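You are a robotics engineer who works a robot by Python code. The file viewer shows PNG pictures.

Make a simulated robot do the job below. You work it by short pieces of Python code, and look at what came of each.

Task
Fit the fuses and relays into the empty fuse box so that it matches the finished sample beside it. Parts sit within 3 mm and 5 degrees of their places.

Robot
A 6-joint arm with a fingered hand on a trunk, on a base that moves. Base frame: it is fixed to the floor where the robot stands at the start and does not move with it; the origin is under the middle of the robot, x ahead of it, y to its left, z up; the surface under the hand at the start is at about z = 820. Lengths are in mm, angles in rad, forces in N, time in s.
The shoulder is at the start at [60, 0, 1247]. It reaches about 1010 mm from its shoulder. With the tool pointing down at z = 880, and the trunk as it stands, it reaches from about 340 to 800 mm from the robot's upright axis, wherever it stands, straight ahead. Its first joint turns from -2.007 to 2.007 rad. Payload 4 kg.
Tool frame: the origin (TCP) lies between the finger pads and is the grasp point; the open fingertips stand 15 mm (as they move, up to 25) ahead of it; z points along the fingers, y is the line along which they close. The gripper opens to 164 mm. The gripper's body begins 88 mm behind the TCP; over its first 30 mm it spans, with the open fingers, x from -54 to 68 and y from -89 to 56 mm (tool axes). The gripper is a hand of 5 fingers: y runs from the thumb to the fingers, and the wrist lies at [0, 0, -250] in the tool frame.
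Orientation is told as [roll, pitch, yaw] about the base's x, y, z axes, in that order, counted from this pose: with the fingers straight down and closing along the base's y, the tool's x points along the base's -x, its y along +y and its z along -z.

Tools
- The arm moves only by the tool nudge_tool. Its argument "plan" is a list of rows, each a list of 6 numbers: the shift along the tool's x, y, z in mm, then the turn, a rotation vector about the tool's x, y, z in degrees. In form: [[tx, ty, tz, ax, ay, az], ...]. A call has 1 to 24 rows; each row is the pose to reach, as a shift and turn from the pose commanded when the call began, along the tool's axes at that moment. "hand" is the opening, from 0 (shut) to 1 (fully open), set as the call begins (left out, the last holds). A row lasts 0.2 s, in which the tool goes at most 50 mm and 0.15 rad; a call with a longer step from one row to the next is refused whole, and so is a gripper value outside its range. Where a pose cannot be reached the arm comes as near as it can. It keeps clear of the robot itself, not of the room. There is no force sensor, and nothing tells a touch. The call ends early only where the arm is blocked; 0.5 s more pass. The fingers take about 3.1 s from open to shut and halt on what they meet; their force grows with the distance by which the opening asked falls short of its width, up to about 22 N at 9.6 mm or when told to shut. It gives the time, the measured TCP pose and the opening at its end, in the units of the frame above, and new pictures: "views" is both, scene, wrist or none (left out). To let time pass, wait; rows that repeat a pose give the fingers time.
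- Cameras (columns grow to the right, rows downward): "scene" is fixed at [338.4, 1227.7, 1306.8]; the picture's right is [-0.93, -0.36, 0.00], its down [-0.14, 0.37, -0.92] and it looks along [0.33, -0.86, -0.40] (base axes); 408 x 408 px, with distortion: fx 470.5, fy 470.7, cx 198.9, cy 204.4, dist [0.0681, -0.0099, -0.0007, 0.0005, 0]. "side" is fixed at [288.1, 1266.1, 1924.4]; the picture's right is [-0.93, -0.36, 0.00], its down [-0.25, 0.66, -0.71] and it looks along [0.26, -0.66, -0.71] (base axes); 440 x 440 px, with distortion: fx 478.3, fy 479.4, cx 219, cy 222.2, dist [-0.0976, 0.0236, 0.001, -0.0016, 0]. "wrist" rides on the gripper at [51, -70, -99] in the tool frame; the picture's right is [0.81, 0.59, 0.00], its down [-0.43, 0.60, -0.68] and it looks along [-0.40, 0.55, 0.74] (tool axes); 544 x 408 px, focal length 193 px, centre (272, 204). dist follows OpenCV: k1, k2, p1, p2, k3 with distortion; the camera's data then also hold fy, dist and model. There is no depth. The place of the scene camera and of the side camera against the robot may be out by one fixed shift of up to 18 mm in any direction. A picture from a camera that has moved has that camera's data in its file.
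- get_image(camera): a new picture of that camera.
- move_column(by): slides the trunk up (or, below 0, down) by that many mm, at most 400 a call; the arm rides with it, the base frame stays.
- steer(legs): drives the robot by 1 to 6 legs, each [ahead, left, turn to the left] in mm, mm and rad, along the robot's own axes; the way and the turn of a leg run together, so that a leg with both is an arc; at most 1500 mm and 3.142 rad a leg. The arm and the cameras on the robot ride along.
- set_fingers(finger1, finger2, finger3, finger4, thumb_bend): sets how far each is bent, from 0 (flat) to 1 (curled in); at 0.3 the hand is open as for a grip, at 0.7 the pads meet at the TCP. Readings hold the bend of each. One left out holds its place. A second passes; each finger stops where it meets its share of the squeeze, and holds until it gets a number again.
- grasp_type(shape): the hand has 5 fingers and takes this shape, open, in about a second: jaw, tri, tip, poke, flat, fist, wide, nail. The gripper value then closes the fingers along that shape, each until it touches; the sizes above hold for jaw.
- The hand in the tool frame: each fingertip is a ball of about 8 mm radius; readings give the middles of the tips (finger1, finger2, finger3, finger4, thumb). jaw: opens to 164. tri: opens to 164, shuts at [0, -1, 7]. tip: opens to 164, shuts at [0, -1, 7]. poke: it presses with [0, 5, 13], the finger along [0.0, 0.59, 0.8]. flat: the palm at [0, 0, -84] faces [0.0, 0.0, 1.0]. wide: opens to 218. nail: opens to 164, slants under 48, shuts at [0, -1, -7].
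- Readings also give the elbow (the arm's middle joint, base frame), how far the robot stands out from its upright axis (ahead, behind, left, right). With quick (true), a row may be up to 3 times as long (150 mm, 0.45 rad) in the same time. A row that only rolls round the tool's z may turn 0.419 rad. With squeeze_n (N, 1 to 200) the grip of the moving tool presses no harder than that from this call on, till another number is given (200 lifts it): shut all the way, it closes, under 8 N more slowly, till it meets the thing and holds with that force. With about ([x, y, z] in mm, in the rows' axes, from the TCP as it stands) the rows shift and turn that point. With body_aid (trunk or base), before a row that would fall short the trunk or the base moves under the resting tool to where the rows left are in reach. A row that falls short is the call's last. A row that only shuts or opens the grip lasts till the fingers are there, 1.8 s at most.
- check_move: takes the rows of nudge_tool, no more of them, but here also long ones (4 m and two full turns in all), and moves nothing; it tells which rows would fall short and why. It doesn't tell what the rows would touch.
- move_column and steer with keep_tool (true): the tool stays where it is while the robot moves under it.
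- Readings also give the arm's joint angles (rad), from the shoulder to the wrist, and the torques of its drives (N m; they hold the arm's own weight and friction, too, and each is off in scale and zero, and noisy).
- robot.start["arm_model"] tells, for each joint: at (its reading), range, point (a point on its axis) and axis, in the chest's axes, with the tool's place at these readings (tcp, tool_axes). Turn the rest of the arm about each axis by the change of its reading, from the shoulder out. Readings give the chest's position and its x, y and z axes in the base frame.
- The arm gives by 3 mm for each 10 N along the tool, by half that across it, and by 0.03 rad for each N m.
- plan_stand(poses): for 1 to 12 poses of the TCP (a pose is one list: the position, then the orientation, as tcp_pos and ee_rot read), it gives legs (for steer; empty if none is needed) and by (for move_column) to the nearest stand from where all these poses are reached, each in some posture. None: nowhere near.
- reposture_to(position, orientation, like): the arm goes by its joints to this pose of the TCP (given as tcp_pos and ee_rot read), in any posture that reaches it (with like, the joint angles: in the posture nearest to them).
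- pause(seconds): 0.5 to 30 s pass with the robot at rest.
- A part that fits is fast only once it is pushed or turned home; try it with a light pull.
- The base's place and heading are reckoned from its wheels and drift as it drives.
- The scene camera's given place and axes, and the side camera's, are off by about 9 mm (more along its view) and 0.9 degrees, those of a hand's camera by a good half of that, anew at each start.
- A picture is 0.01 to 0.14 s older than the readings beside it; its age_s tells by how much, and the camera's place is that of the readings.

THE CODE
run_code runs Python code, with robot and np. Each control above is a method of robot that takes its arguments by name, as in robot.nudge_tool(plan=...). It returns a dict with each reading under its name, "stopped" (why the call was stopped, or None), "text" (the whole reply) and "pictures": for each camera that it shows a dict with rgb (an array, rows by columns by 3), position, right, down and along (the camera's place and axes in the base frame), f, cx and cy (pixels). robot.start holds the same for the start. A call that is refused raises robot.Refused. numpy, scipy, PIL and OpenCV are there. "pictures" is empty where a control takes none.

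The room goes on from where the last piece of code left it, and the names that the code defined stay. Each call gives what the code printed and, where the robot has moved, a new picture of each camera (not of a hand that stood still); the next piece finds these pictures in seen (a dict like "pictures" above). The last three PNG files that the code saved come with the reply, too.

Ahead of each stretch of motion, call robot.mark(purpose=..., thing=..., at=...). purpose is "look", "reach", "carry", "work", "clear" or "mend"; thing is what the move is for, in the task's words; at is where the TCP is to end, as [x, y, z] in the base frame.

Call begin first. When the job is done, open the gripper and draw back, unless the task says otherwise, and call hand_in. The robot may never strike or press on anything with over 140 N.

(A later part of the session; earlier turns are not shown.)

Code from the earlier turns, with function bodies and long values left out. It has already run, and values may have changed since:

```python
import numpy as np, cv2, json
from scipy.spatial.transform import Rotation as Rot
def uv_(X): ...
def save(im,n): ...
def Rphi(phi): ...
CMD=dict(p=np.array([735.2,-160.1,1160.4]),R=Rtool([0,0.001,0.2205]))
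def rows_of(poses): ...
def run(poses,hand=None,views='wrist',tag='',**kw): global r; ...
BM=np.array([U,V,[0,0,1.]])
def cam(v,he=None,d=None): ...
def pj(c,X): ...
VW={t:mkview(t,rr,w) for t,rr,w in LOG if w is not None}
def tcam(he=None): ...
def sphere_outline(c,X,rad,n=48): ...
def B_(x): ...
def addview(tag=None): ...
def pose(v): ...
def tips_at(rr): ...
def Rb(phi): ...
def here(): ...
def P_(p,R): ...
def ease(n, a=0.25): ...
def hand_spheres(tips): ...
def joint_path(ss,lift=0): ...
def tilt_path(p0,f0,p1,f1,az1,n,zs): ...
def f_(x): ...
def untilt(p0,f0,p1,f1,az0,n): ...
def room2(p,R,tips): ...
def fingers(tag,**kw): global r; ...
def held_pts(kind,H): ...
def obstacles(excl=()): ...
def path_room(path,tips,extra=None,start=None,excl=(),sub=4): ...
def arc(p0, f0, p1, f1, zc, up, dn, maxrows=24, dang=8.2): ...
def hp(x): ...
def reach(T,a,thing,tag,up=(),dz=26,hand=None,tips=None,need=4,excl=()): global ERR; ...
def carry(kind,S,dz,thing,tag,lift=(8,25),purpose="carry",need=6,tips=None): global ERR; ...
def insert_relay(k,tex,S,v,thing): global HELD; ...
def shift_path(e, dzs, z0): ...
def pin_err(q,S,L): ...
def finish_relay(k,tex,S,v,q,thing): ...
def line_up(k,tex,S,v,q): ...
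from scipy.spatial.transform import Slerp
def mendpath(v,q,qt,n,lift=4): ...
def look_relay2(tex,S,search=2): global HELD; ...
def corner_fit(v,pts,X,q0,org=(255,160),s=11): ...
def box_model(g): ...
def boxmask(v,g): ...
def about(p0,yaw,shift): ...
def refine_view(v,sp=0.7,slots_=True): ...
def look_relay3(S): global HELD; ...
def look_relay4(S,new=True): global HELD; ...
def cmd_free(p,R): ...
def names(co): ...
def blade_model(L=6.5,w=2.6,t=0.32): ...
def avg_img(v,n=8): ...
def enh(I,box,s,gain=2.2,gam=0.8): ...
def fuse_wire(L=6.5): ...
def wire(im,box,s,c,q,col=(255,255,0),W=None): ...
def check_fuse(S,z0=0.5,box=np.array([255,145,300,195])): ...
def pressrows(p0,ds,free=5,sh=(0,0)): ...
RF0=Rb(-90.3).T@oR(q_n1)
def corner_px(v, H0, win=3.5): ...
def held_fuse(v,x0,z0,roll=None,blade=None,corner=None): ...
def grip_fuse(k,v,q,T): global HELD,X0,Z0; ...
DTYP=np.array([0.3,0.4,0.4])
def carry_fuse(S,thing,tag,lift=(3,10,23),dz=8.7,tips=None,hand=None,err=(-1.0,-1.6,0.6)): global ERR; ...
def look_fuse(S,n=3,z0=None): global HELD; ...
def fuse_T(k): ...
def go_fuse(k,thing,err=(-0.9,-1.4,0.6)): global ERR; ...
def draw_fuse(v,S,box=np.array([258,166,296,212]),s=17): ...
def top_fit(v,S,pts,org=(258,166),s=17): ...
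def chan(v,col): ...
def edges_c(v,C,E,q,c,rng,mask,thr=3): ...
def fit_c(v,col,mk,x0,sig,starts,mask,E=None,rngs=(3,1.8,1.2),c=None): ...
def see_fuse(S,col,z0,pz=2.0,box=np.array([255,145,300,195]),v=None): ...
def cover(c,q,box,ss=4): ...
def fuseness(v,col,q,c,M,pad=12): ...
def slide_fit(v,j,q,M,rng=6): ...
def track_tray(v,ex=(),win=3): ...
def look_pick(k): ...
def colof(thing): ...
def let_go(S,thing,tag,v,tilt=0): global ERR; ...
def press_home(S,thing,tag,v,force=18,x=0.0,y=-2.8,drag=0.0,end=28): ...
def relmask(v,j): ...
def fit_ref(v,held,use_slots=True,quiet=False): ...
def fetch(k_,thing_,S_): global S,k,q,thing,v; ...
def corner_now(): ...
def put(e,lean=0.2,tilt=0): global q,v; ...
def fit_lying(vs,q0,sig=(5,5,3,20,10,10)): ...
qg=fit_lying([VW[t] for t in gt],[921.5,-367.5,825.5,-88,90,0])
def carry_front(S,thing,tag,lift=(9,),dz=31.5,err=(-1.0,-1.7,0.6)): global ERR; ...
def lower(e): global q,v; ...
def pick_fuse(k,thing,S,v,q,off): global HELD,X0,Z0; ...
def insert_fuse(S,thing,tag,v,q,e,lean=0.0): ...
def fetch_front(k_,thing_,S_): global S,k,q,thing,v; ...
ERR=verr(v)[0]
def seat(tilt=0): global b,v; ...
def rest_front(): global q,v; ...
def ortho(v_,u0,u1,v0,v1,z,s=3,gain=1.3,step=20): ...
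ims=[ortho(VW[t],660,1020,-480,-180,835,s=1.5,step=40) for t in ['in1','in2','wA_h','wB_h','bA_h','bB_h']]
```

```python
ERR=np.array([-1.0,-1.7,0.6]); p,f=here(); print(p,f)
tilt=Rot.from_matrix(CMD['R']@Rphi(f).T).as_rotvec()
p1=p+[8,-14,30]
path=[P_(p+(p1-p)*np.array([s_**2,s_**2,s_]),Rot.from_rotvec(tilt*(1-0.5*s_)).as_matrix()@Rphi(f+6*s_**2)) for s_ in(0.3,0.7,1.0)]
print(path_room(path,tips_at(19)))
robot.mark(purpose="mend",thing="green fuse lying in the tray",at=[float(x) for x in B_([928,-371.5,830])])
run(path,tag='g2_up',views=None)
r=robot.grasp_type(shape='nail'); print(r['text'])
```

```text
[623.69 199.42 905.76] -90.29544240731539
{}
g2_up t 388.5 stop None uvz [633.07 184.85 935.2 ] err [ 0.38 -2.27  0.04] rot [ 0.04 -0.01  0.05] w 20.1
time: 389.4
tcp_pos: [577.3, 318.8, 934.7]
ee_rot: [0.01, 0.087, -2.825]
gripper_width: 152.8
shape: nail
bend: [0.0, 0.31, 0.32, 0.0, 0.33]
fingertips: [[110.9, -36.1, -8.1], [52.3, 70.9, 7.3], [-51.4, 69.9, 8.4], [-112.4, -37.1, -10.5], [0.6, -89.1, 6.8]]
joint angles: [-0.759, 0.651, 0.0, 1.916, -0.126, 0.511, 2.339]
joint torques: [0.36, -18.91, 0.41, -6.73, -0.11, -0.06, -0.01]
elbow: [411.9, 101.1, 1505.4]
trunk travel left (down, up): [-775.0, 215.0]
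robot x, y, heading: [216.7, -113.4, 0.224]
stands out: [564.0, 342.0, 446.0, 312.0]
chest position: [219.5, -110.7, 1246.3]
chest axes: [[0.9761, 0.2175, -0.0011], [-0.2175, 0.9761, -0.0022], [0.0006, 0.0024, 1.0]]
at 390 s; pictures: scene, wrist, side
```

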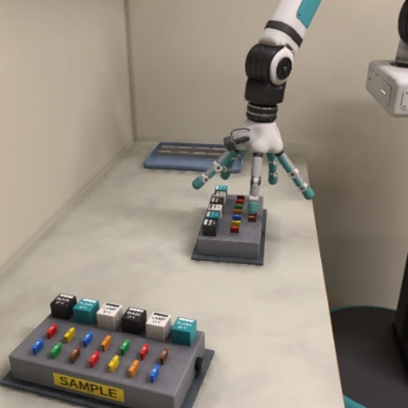

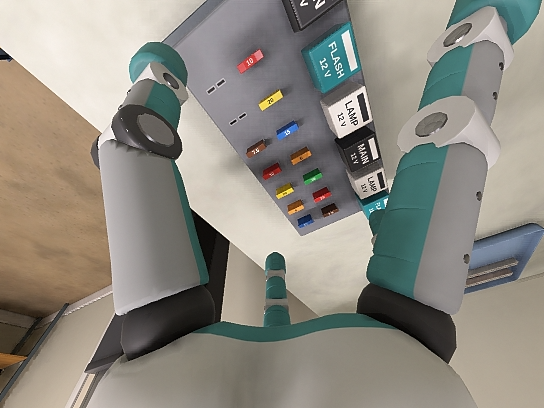

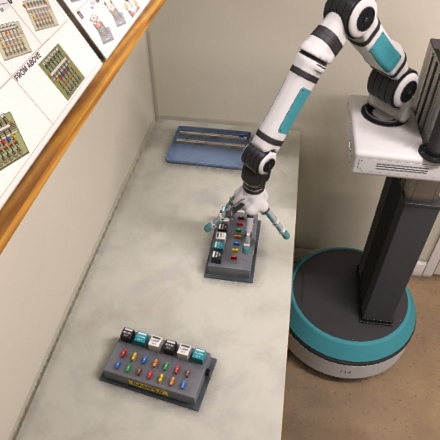

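```python
p,f=here(); tilt=Rot.from_matrix(CMD['R']@Rphi(f).T).as_rotvec()
T=np.array([927.5,-371.5,862.0]); n=20; s_=ease(n); path=[]
for i,a in enumerate(s_):
    P=p+(T-p)*a; w_=np.clip((a-0.35)/0.65,0,1); P[2]=p[2]+(T[2]-p[2])*(0.5*w_**2+0.5*w_**3 if i<n-1 else 1)
    path.append(P_(P,Rot.from_rotvec(tilt*(1-a)).as_matrix()@Rphi(f+(-18-f)*a)))
print(path_room(path,tips_at(60)))
print(robot.check_move(plan=rows_of(path))['text'])
run(path,hand=19/164,tag='g2_h'); print(r['fingertips'],r['bend'])
v=addview(); v['d']=np.r_[DTYP,0,0,0]
box=np.array([205,115,335,245]); im=enh(v['img'],box,6,1.3); save(np.hstack([im,wire(im,box,6,cam(v),qg)]),'a.png')
```

```text
{}
every row is in reach
fingertips at the last pose, as now bent (base frame): [[961.0, -47.0, 871.0], [1063.0, -115.0, 855.0], [1053.0, -219.0, 855.0], [938.0, -270.0, 873.0], [896.0, -152.0, 856.0]]
g2_h t 394.1 stop None uvz [ 925.79 -372.73  861.3 ] err [-2.71 -2.93 -0.1 ] rot [0.14 0.07 0.  ] w 19.0
[[113.3, -36.7, -11.8], [9.5, 13.5, -8.2], [-10.4, 14.0, -7.8], [-112.4, -37.1, -10.5], [-0.1, -17.5, -7.1]] [0.0, 0.71, 0.71, 0.0, 0.59]
at 394 s; pictures: scene, wrist, side, a.png
```

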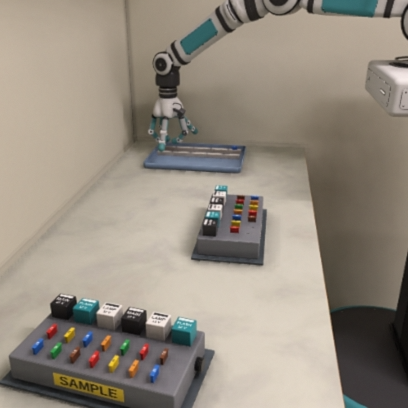

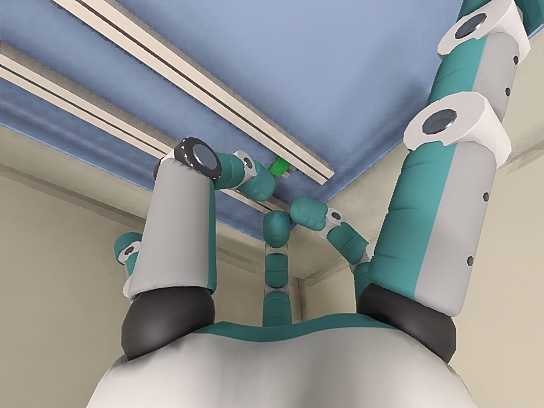

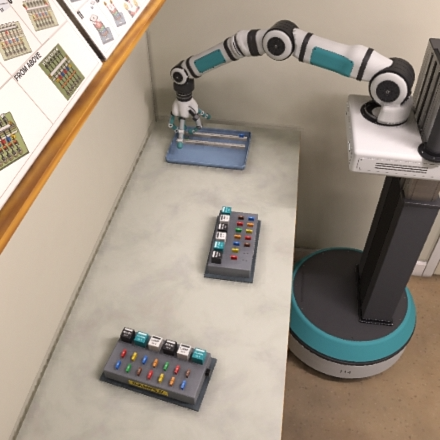

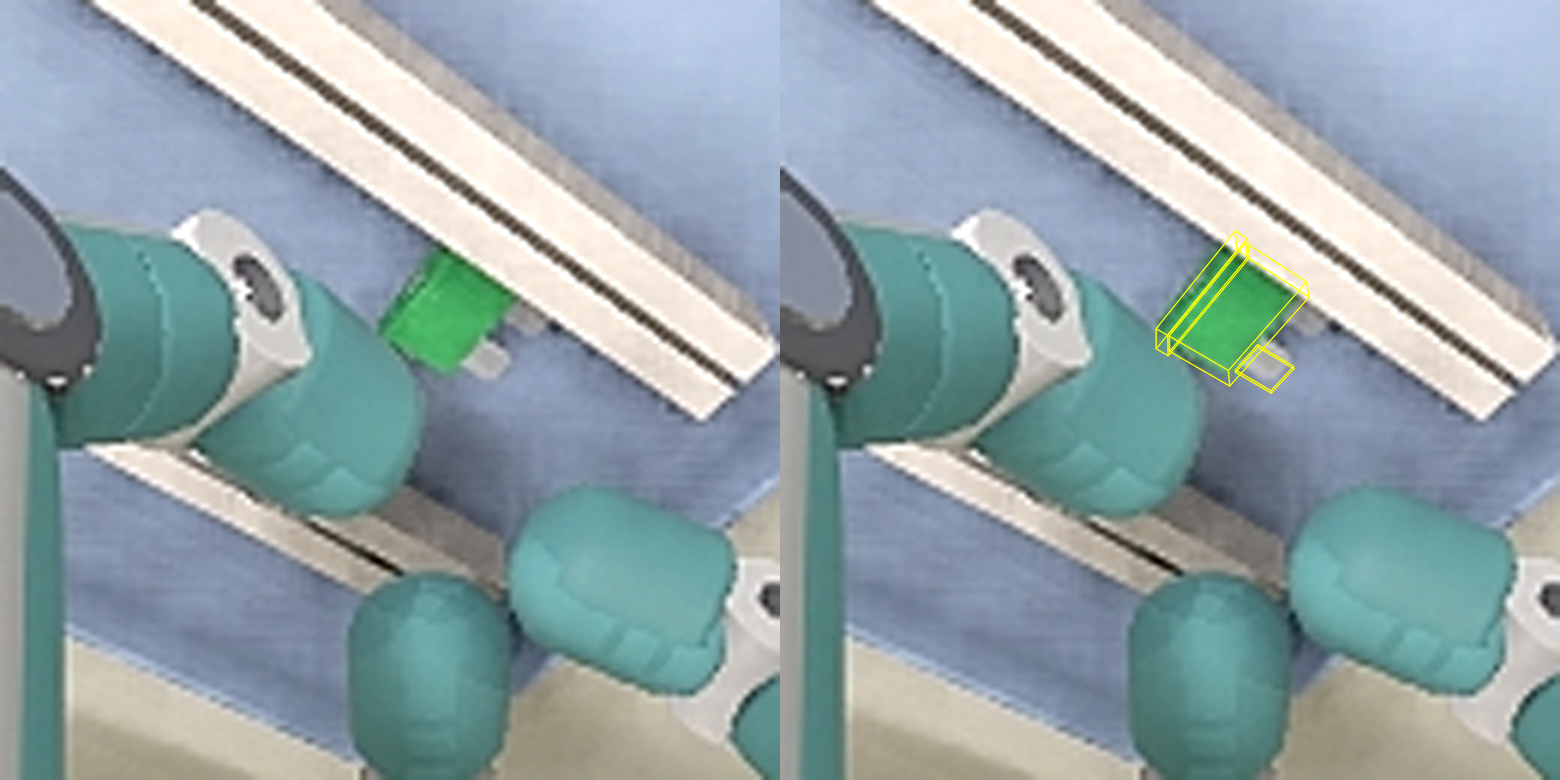

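```python
v['avg']=np.mean([robot.get_image(camera='wrist')['pictures']['wrist']['rgb'] for _ in range(8)],0).astype(np.float32)
def gridim(I,box,s,gain=1.3):
    im=enh(I,box,s,gain)
    for x in range((box[0]//10+1)*10,box[2],10): X=int((x-box[0]+.5)*s); im[::8,X]=(255,255,0); cv2.putText(im,str(x),(X-12,10),0,.35,(255,0,0),1)
    for y in range((box[1]//10+1)*10,box[3],10): Y=int((y-box[1]+.5)*s); im[Y,::8]=(255,255,0); cv2.putText(im,str(y),(0,Y+4),0,.35,(255,0,0),1)
    return im
box=np.array([160,125,390,305])
im=gridim(v['avg'],box,6)
for t in v['tips'][[1,2,4]]:
    u=pj(tcam(),[t])[0]; cv2.circle(im,tuple(int(a) for a in (u-box[:2]+.5)*6),3,(255,0,0),-1)
    cv2.polylines(im,[((sphere_outline(tcam(),t,8)-box[:2]+.5)*6).astype(np.int32)],True,(255,0,0),1)
save(im,'a.png')
v0=VW['n2_g2']; im=gridim(v0['img'],box,6)
for t in v0['tips'][[1,2,4]]:
    u=pj(tcam(),[t])[0]; cv2.circle(im,tuple(int(a) for a in (u-box[:2]+.5)*6),3,(255,0,0),-1)
    cv2.polylines(im,[((sphere_outline(tcam(),t,8)-box[:2]+.5)*6).astype(np.int32)],True,(255,0,0),1)
save(im,'b.png')
sc=np.mean([robot.get_image(camera='scene')['pictures']['scene']['rgb'] for _ in range(8)],0)
save(enh(sc,np.array([135,95,215,175]),10,1.2),'c.png')
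```

```text
at 394 s; pictures: a.png, b.png, c.png
```

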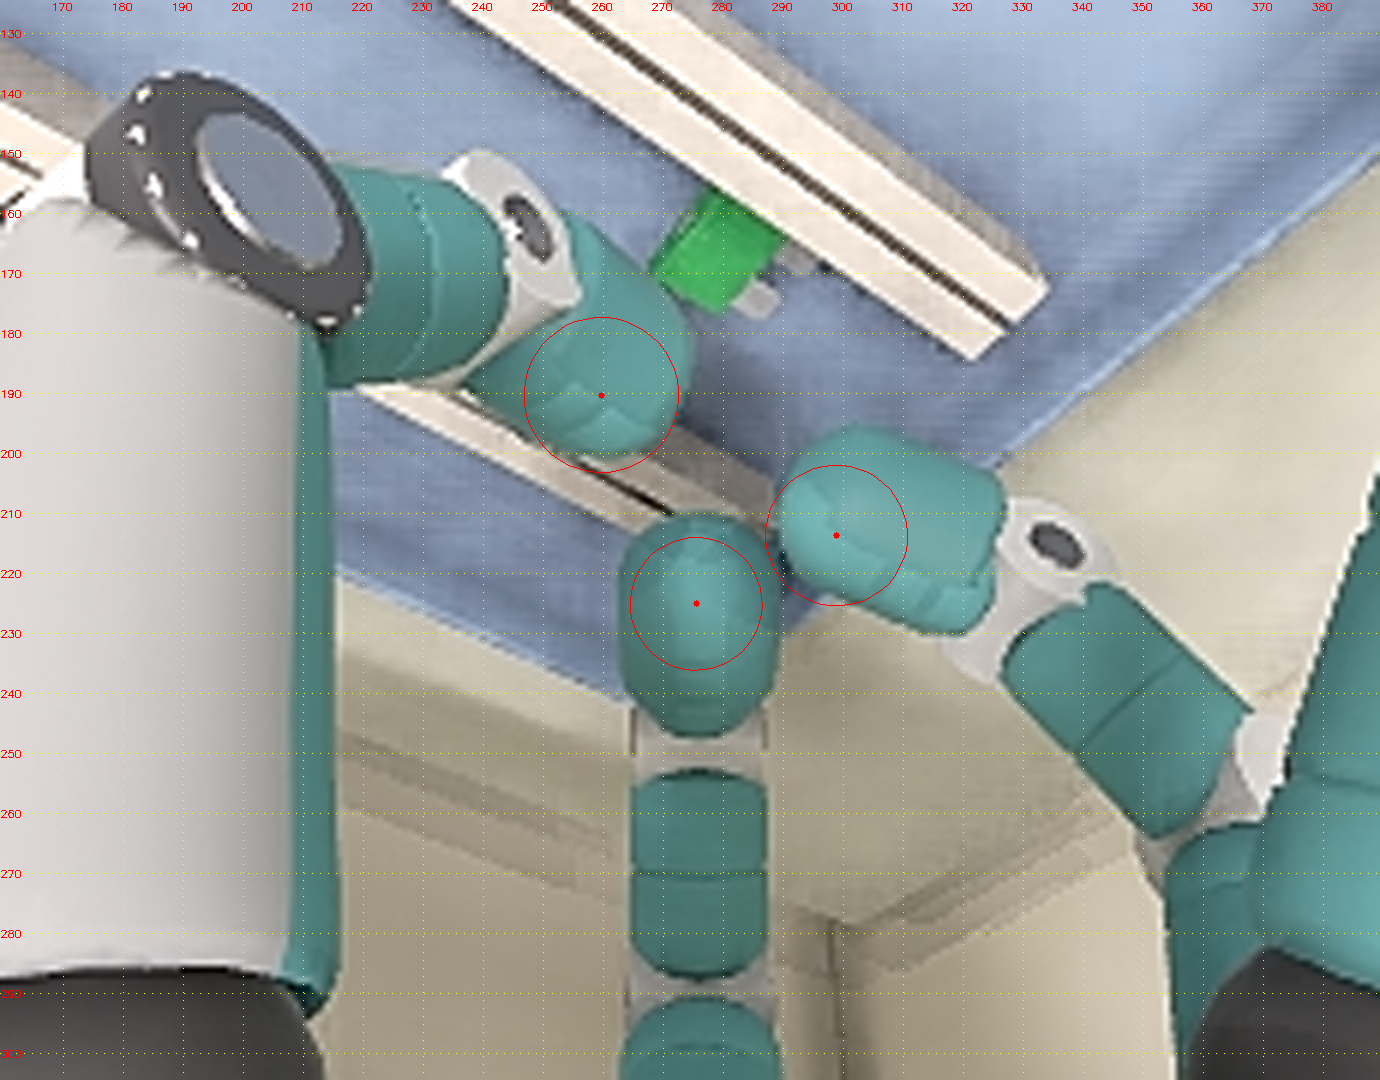

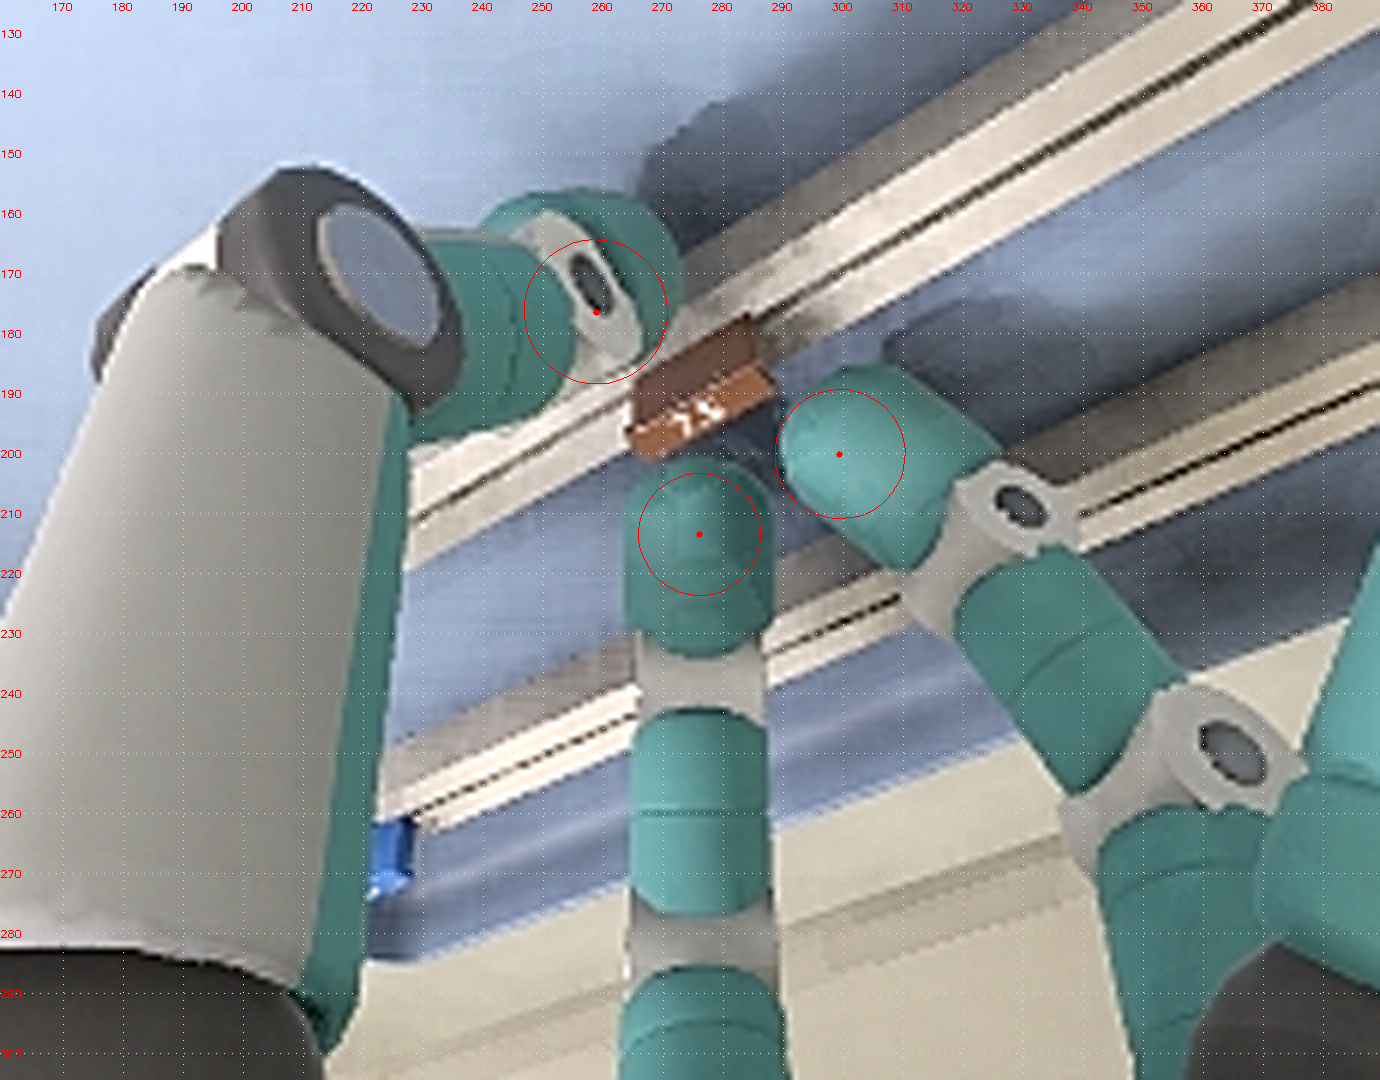

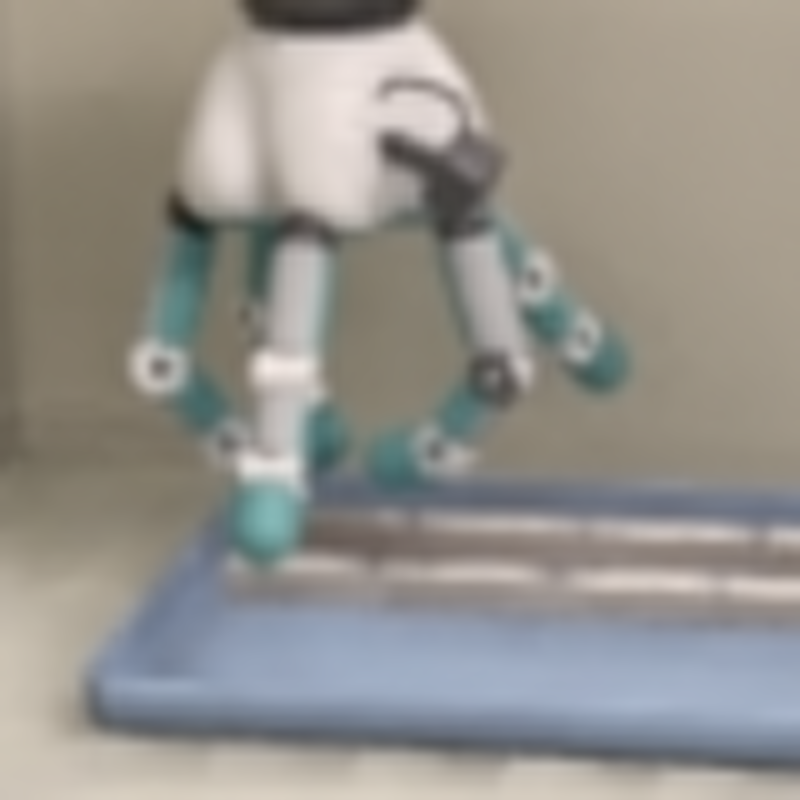

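```python
box=np.array([300,60,460,240]); save(gridim(v['avg'],box,7,1.25),'a.png')
v['img0']=v['img']; v['img']=v['avg']
save(np.hstack([ortho(v,890,1000,-420,-310,835,s=6,gain=1.1,step=10),ortho(v,890,1000,-420,-310,823,s=6,gain=1.1,step=10)]),'b.png')
save(np.hstack([enh(VW['wB_h']['img'],np.array([0,0,544,408]),1,1.1),enh(VW['in2']['img'],np.array([0,0,544,408]),1,1.1)]),'c.png')
print(cam(v)[0],pose(v)[0],[(t,cam(VW[t])[0]) for t in['in1','in2','tA_g','wB_h','n2_l','y2_g','g1_g','r1_g']])
```

```text
[ 872.19 -303.59  963.82] [ 926.59 -373.26  861.99] [('in1', array([ 771.5 , -242.5 , 1097.39])), ('in2', array([ 916.68, -183.41, 1007.27])), ('tA_g', array([ 943.14, -402.69,  960.5 ])), ('wB_h', array([ 797.84, -214.23,  986.29])), ('n2_l', array([ 875.44, -276.05,  966.06])), ('y2_g', array([ 912.02, -332.61,  953.03])), ('g1_g', array([ 950.68, -332.78,  953.41])), ('r1_g', array([ 913.38, -282.74,  953.94]))]
at 394 s; pictures: a.png, b.png, c.png
```

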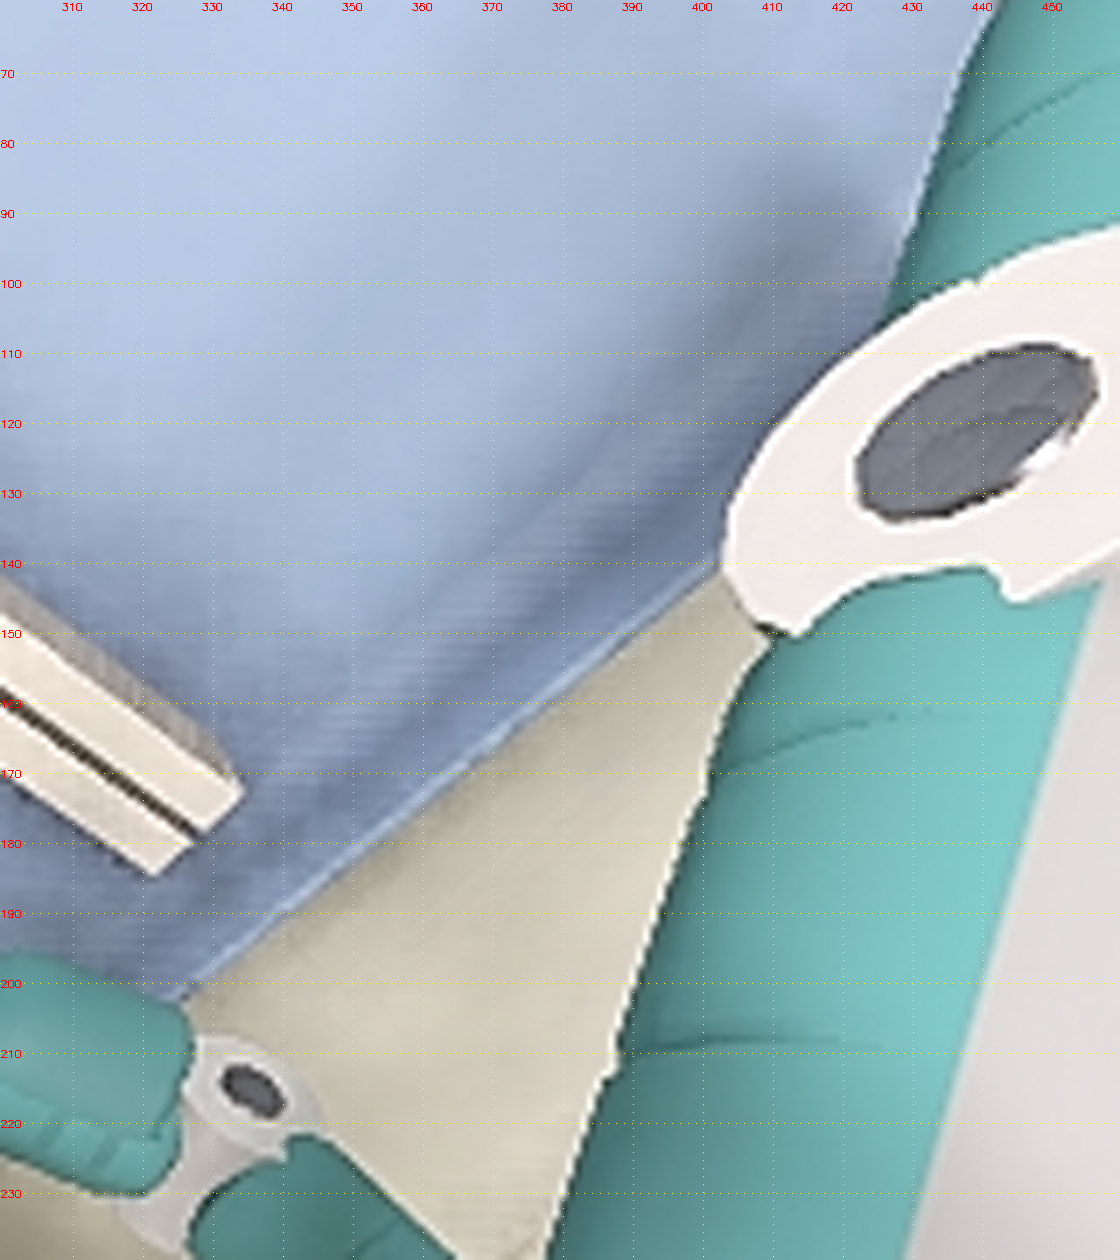

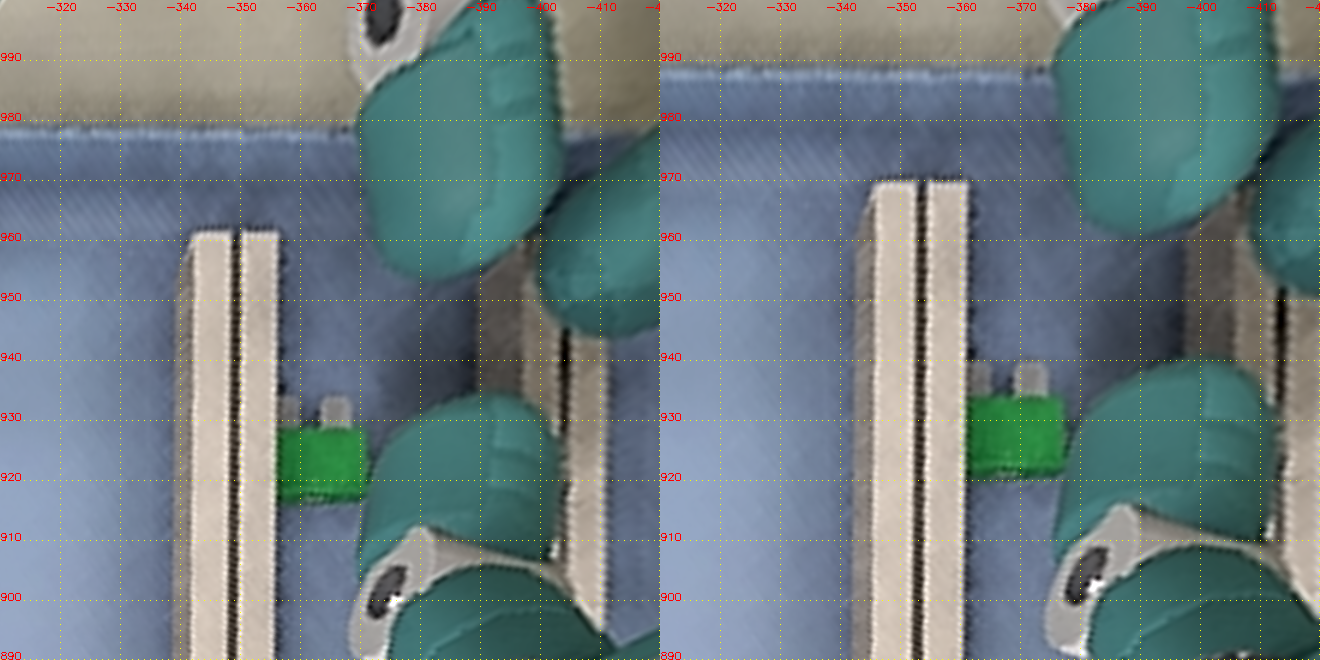

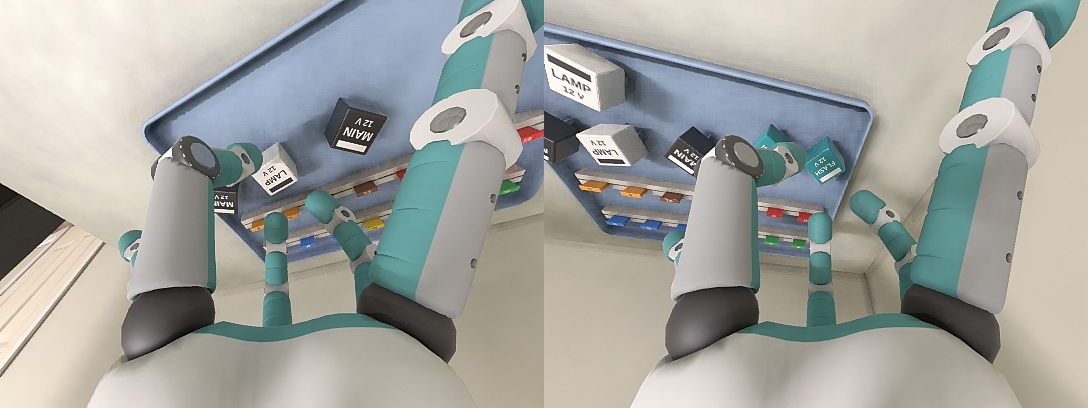

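```python
save(np.vstack([np.hstack([ortho(VW[t],940,1000,-440,-320,835,s=5,gain=1.3,step=10) for t in tt]) for tt in [('tA_g','g1_g'),('g1_l','r1_g'),('o2_g','g2_h'),('in1','in2')]]),'a.png')
print([(t,cam(VW[t])[0].round()) for t in('tA_g','g1_g','g1_l','r1_g','o2_g','g2_h','in1','in2')])
# rail A hides the fuse's +v end
c=cam(v); occ=np.zeros((408,544),np.uint8)
cv2.fillConvexPoly(occ,pj(c,[[880,-357.5,835],[962,-357.5,835],[962,-340,835],[880,-340,835]]).round().astype(np.int32),1); v['occ']=cv2.dilate(occ,np.ones((3,3),np.uint8))>0
qg2=fit_lying([v],qg+[0,1,0,0,0,0],sig=(3,3,.3,5,1,1))
box=np.array([255,145,305,190]); im=enh(v['avg'],box,14,1.5); save(np.hstack([im,wire(im,box,14,c,qg2)]),'b.png')
```

```text
[('tA_g', array([ 943., -403.,  961.])), ('g1_g', array([ 951., -333.,  953.])), ('g1_l', array([ 951., -330.,  966.])), ('r1_g', array([ 913., -283.,  954.])), ('o2_g', array([ 800., -276.,  953.])), ('g2_h', array([ 872., -304.,  964.])), ('in1', array([ 771., -243., 1097.])), ('in2', array([ 917., -183., 1007.]))]
[ 920.05 -366.41  825.5   -89.83   88.15    0.85] 23 0.1316718280640691 [0.19 0.31 0.3  1.57 0.99 1.  ]
at 394 s; pictures: a.png, b.png
```

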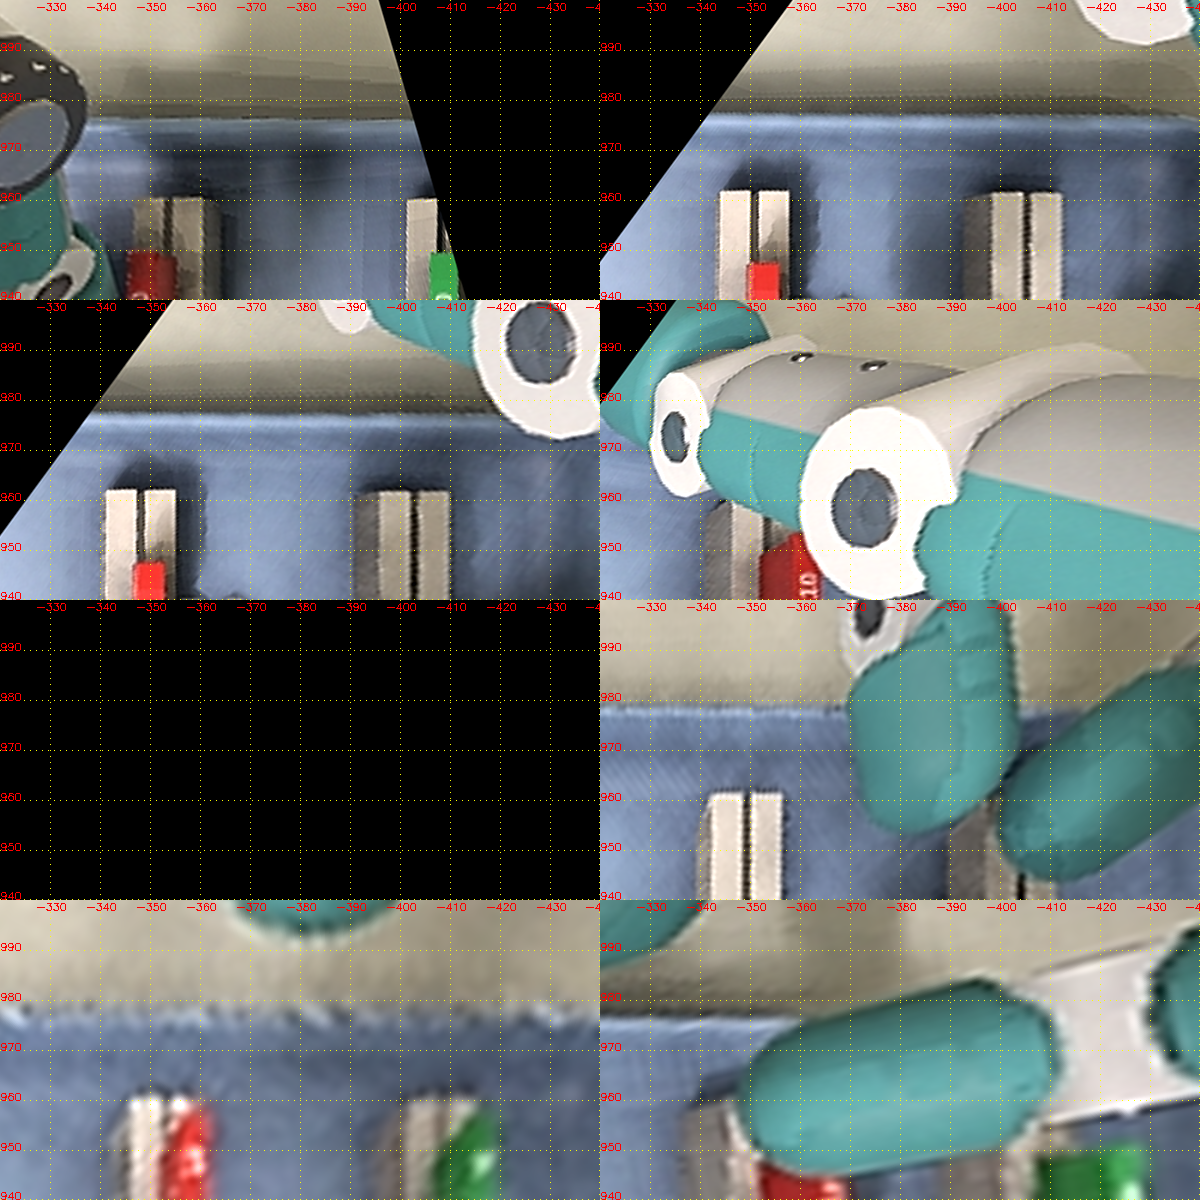

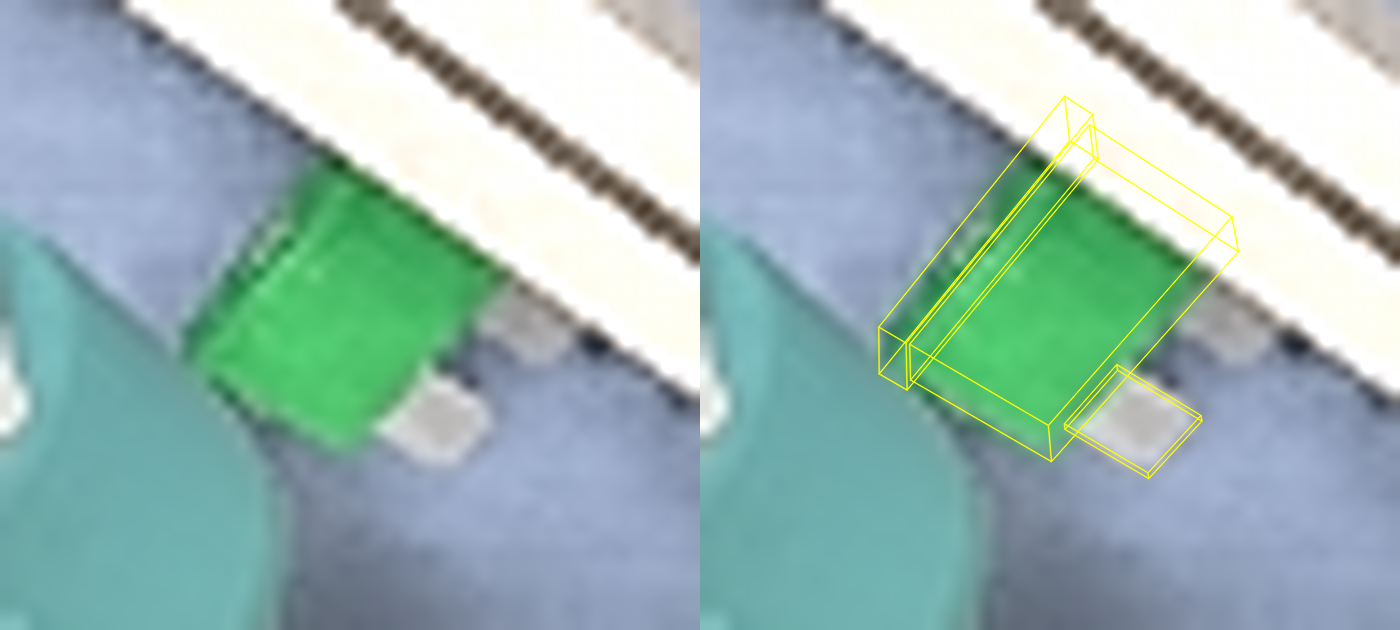

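```python
qg=qg2.copy(); FLOOR=823.05
def Rlean(phi,lam,dirn=None):
    # tool attitude (bench axes): yaw phi, wrist leaning lam deg toward bench direction dirn (default: the thumb's side)
    d=np.radians(phi+180 if dirn is None else dirn); ax=np.array([-np.sin(d),np.cos(d),0])
    return Rot.from_rotvec(ax*np.radians(lam)).as_matrix()@Rb(phi)
def at_pt(c,R,tb): return P_(np.array(c,float)-R@tb,BM.T@R)
TB=np.array([0,-68,9.4]); ERR=np.array([-1.9,-2.4,0.5])
c0=np.array([qg[0]+2.5,qg[1]-7,FLOOR+36])
pe,Re=at_pt(c0,Rlean(-18,10),TB); print(uv_(pe))
def blend(a,b,n,arc=0):
    sl=Slerp([0,1],Rot.from_matrix([a[1],b[1]])); return [(a[0]+(b[0]-a[0])*s_+[0,0,arc*np.sin(np.pi*s_)],sl(min(s_,1)).as_matrix()) for s_ in ease(n,0.25 if n<8 else 2/n)]
path=blend((CMD['p'],CMD['R']),(pe,Re),3)
print(robot.check_move(plan=rows_of(path))['text'])
# room of the whole hand during the planned turn
tp=np.array([[112,-36,-10],[9.5,13.5,-8],[-10.4,14,-8],[-112,-36,-10],[0,-68,7]]); Sx=hand_spheres(tp); X_=np.array([s[0] for s in Sx]); rd=np.array([s[1] for s in Sx])
for ph in range(-18,-109,-15):
    R_=Rlean(ph,10); X=(X_-TB)@R_.T+[922,-376,FLOOR+12.3]; print(ph,'min v',round((X[:,1]-rd).min()),'max u',round((X[:,0]+rd).max()),'wrist',(R_@(np.array([0,0,-250])-TB)+[922,-376,835]).round())
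robot.mark(purpose="mend",thing="green fuse lying in the tray",at=[float(x) for x in pe-[0,0,24]])
run(path,tag='g2_h2',views=None)
fingers('g2_th',thumb_bend=0.41)
v=addview(); v['d']=np.r_[DTYP,0,0,0]; u=pj(cam(v),[qg[:3]])[0]; print(u)
box=np.array([u[0]-50,u[1]-50,u[0]+50,u[1]+50]).astype(int); im=enh(v['img'],box,7,1.3); save(np.hstack([im,wire(im,box,7,cam(v),qg)]),'a.png')
```

```text
[[ 986.58 -391.2   879.62]]
every row is in reach
fingertips at the last pose, as now bent (base frame): [[1020.0, -53.0, 884.0], [1060.0, -160.0, 890.0], [1059.0, -180.0, 890.0], [998.0, -278.0, 885.0], [1028.0, -167.0, 884.0]]
-18 min v -502 max u 1035 wrist [ 943. -383. 1102.]
-33 min v -496 max u 1031 wrist [ 940. -388. 1102.]
-48 min v -482 max u 1034 wrist [ 937. -392. 1102.]
-63 min v -488 max u 1045 wrist [ 932. -396. 1102.]
-78 min v -489 max u 1048 wrist [ 927. -397. 1102.]
-93 min v -486 max u 1043 wrist [ 921. -398. 1102.]
-108 min v -489 max u 1031 wrist [ 915. -397. 1102.]
g2_h2 t 395.8 stop None uvz [ 984.89 -393.01  879.6 ] err [-1.7  -1.81 -0.02] rot [0.01 0.03 0.  ] w 19.0
g2_th t 397.0 None bend [0.0, 0.71, 0.71, 0.0, 0.37] [[113.3, -36.7, -11.8], [9.5, 13.5, -8.2], [-10.4, 14.0, -7.8], [-112.4, -37.1, -10.5], [-0.1, -57.1, 1.7]] w 100.6
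[208.49  75.59]
at 397 s; pictures: scene, wrist, side, a.png
```

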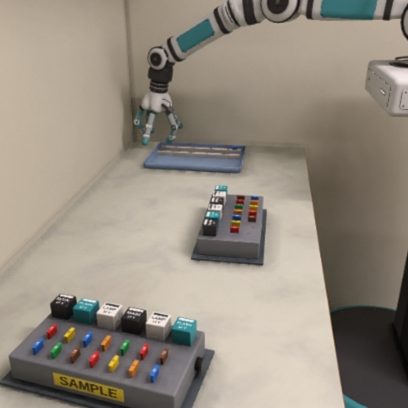

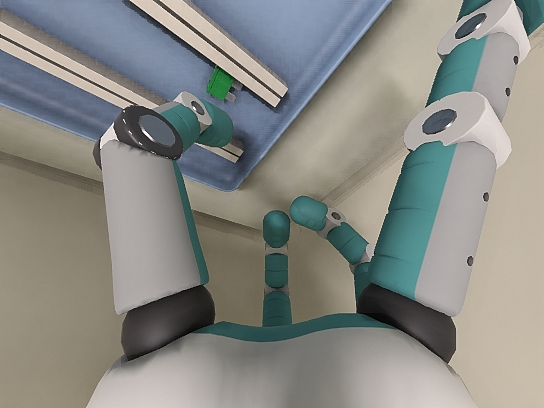

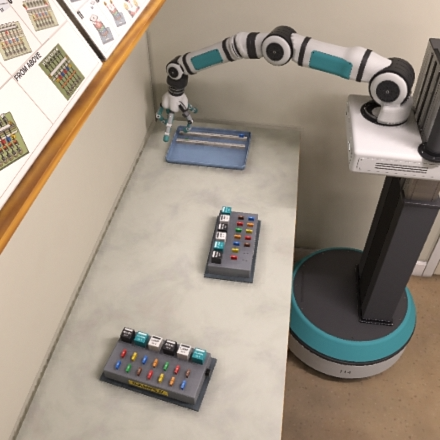

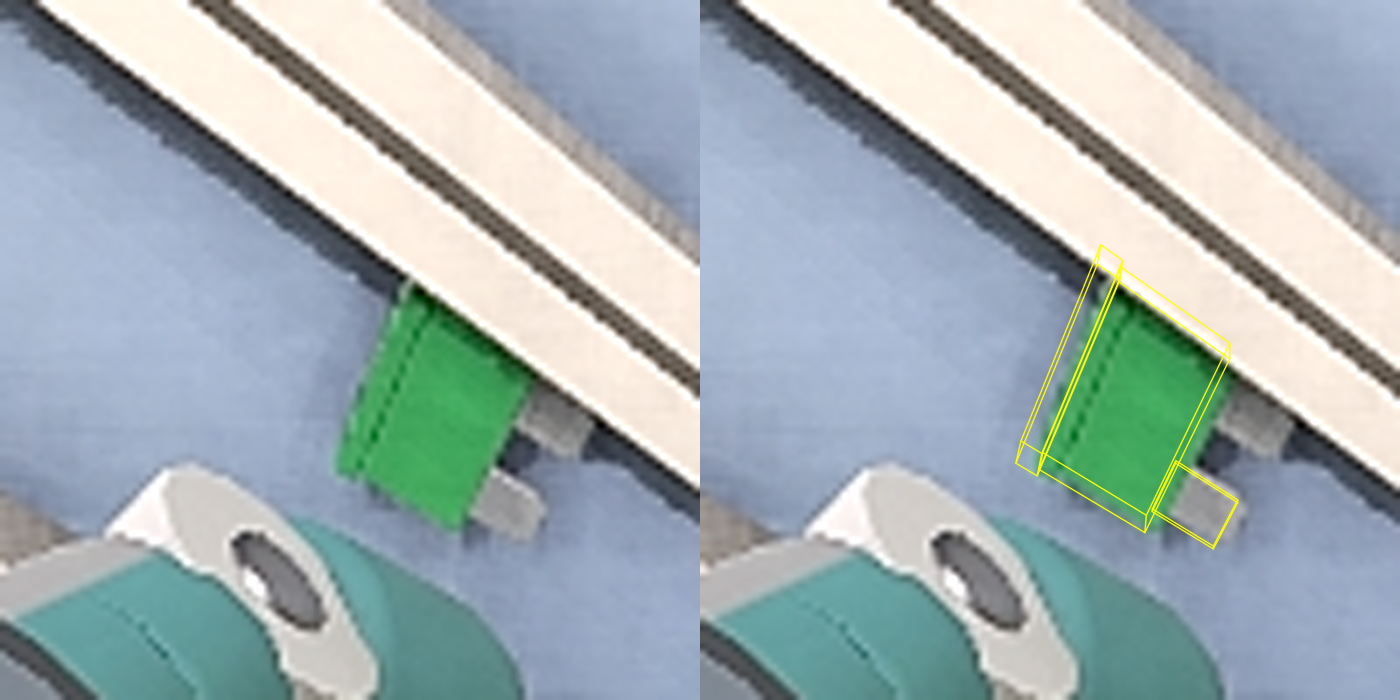

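```python
g=robot.get_image(camera='wrist'); print(g['text'])
I=np.mean([robot.get_image(camera='wrist')['pictures']['wrist']['rgb'] for _ in range(8)],0).astype(np.float32)
box=np.array([90,55,250,185]); a_=gridim(v['img'],box,5); b_=gridim(I,box,5)
for im in(a_,b_):
    t=v['tips'][4]; cv2.polylines(im,[((sphere_outline(tcam(),t,8)-box[:2]+.5)*5).astype(np.int32)],True,(255,0,0),1)
save(np.hstack([a_,b_]),'a.png')
sc=np.mean([robot.get_image(camera='scene')['pictures']['scene']['rgb'] for _ in range(8)],0)
save(enh(sc,np.array([125,90,205,170]),10,1.2),'c.png')
```

```text
taken
at 397 s; pictures: a.png, c.png
```

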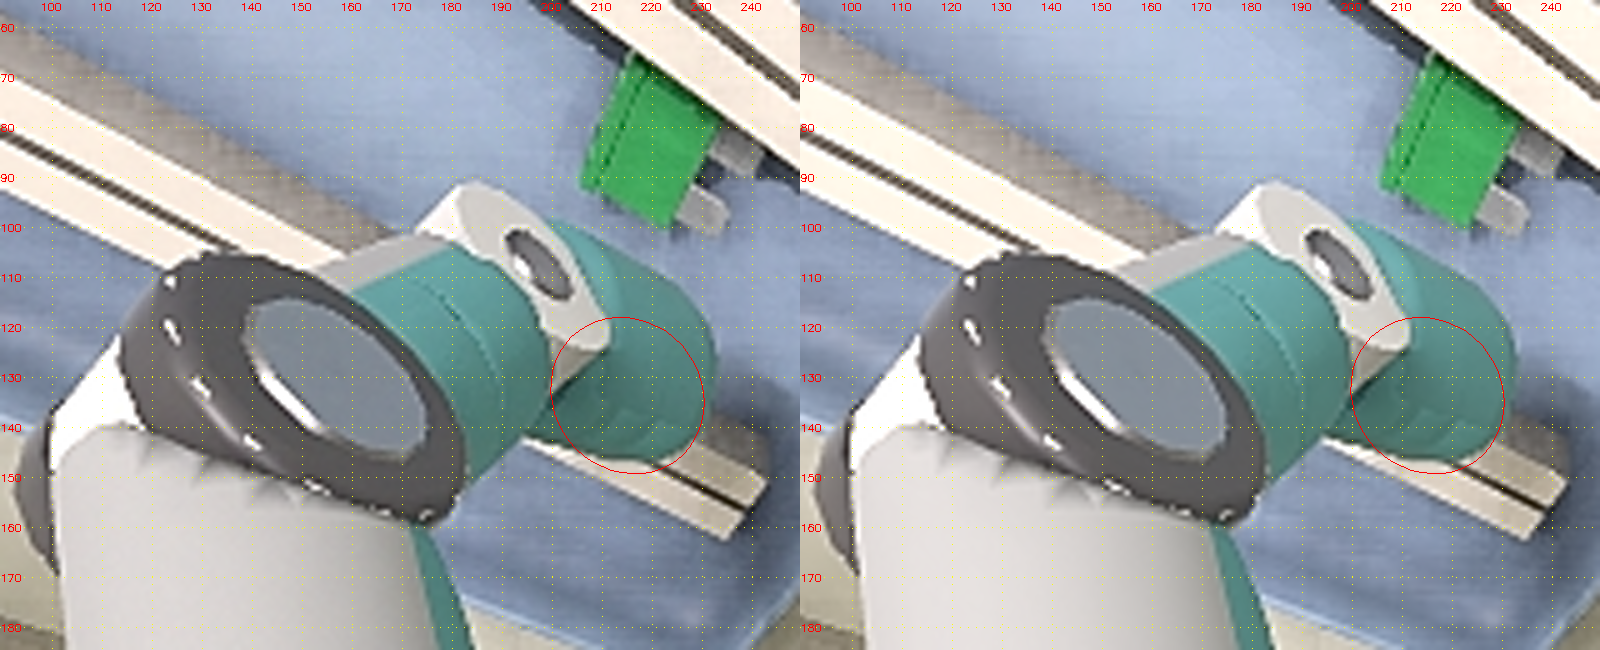

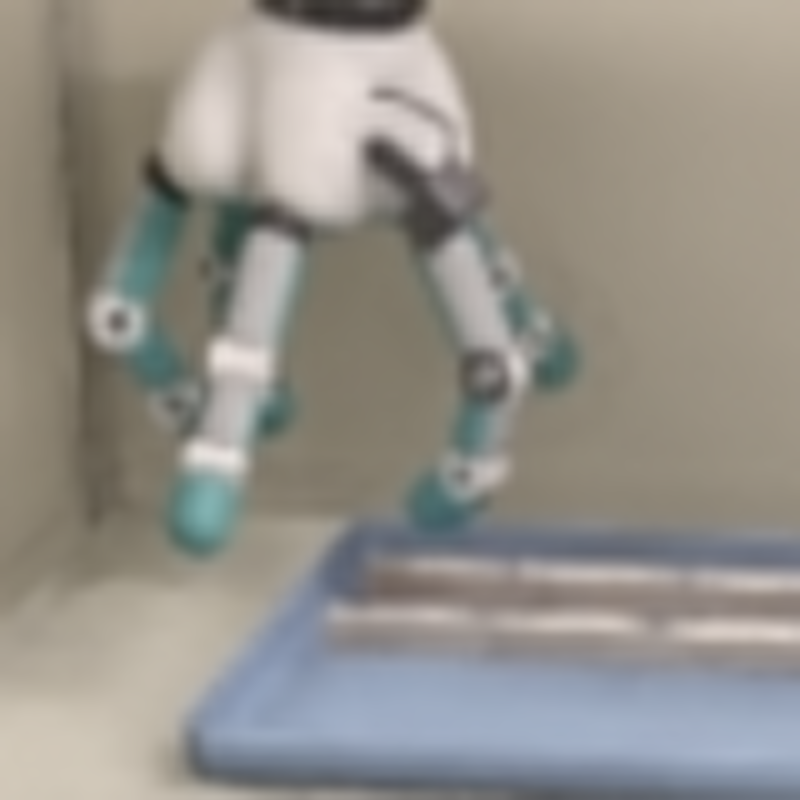

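```python
ERR=np.array([-1.4,-1.8,0.5])
T=np.array([qg[0]+9.0,qg[1]+5.5,868.0])
path=blend((CMD['p'],CMD['R']),P_(T,18),6)
robot.mark(purpose="mend",thing="green fuse lying in the tray",at=[float(x) for x in B_(T-[0,0,40])])
run(path,tag='g2_h3',views=None)
fingers('g2_f',thumb_bend=0.64,finger3=0.64,finger2=0.0)
v=addview(); v['d']=np.r_[DTYP,0,0,0]; u=pj(cam(v),[qg[:3]])[0]; print(u)
box=np.array([215,115,345,245]); im=enh(v['img'],box,6,1.3); save(np.hstack([im,wire(im,box,6,cam(v),qg)]),'a.png')
```

```text
g2_h3 t 398.7 stop None uvz [ 929.96 -360.03  868.8 ] err [-0.49 -0.92  1.3 ] rot [-0.2   0.06 -0.25] w 100.5
g2_f t 399.9 None bend [0.0, 0.49, 0.7, 0.0, 0.63] [[113.3, -36.7, -11.8], [30.1, 41.4, 5.8], [-7.6, 11.5, -0.5], [-112.4, -37.1, -10.5], [-0.3, -15.4, 0.3]] w 100.9
[264.57 158.65]
at 400 s; pictures: scene, wrist, side, a.png
```

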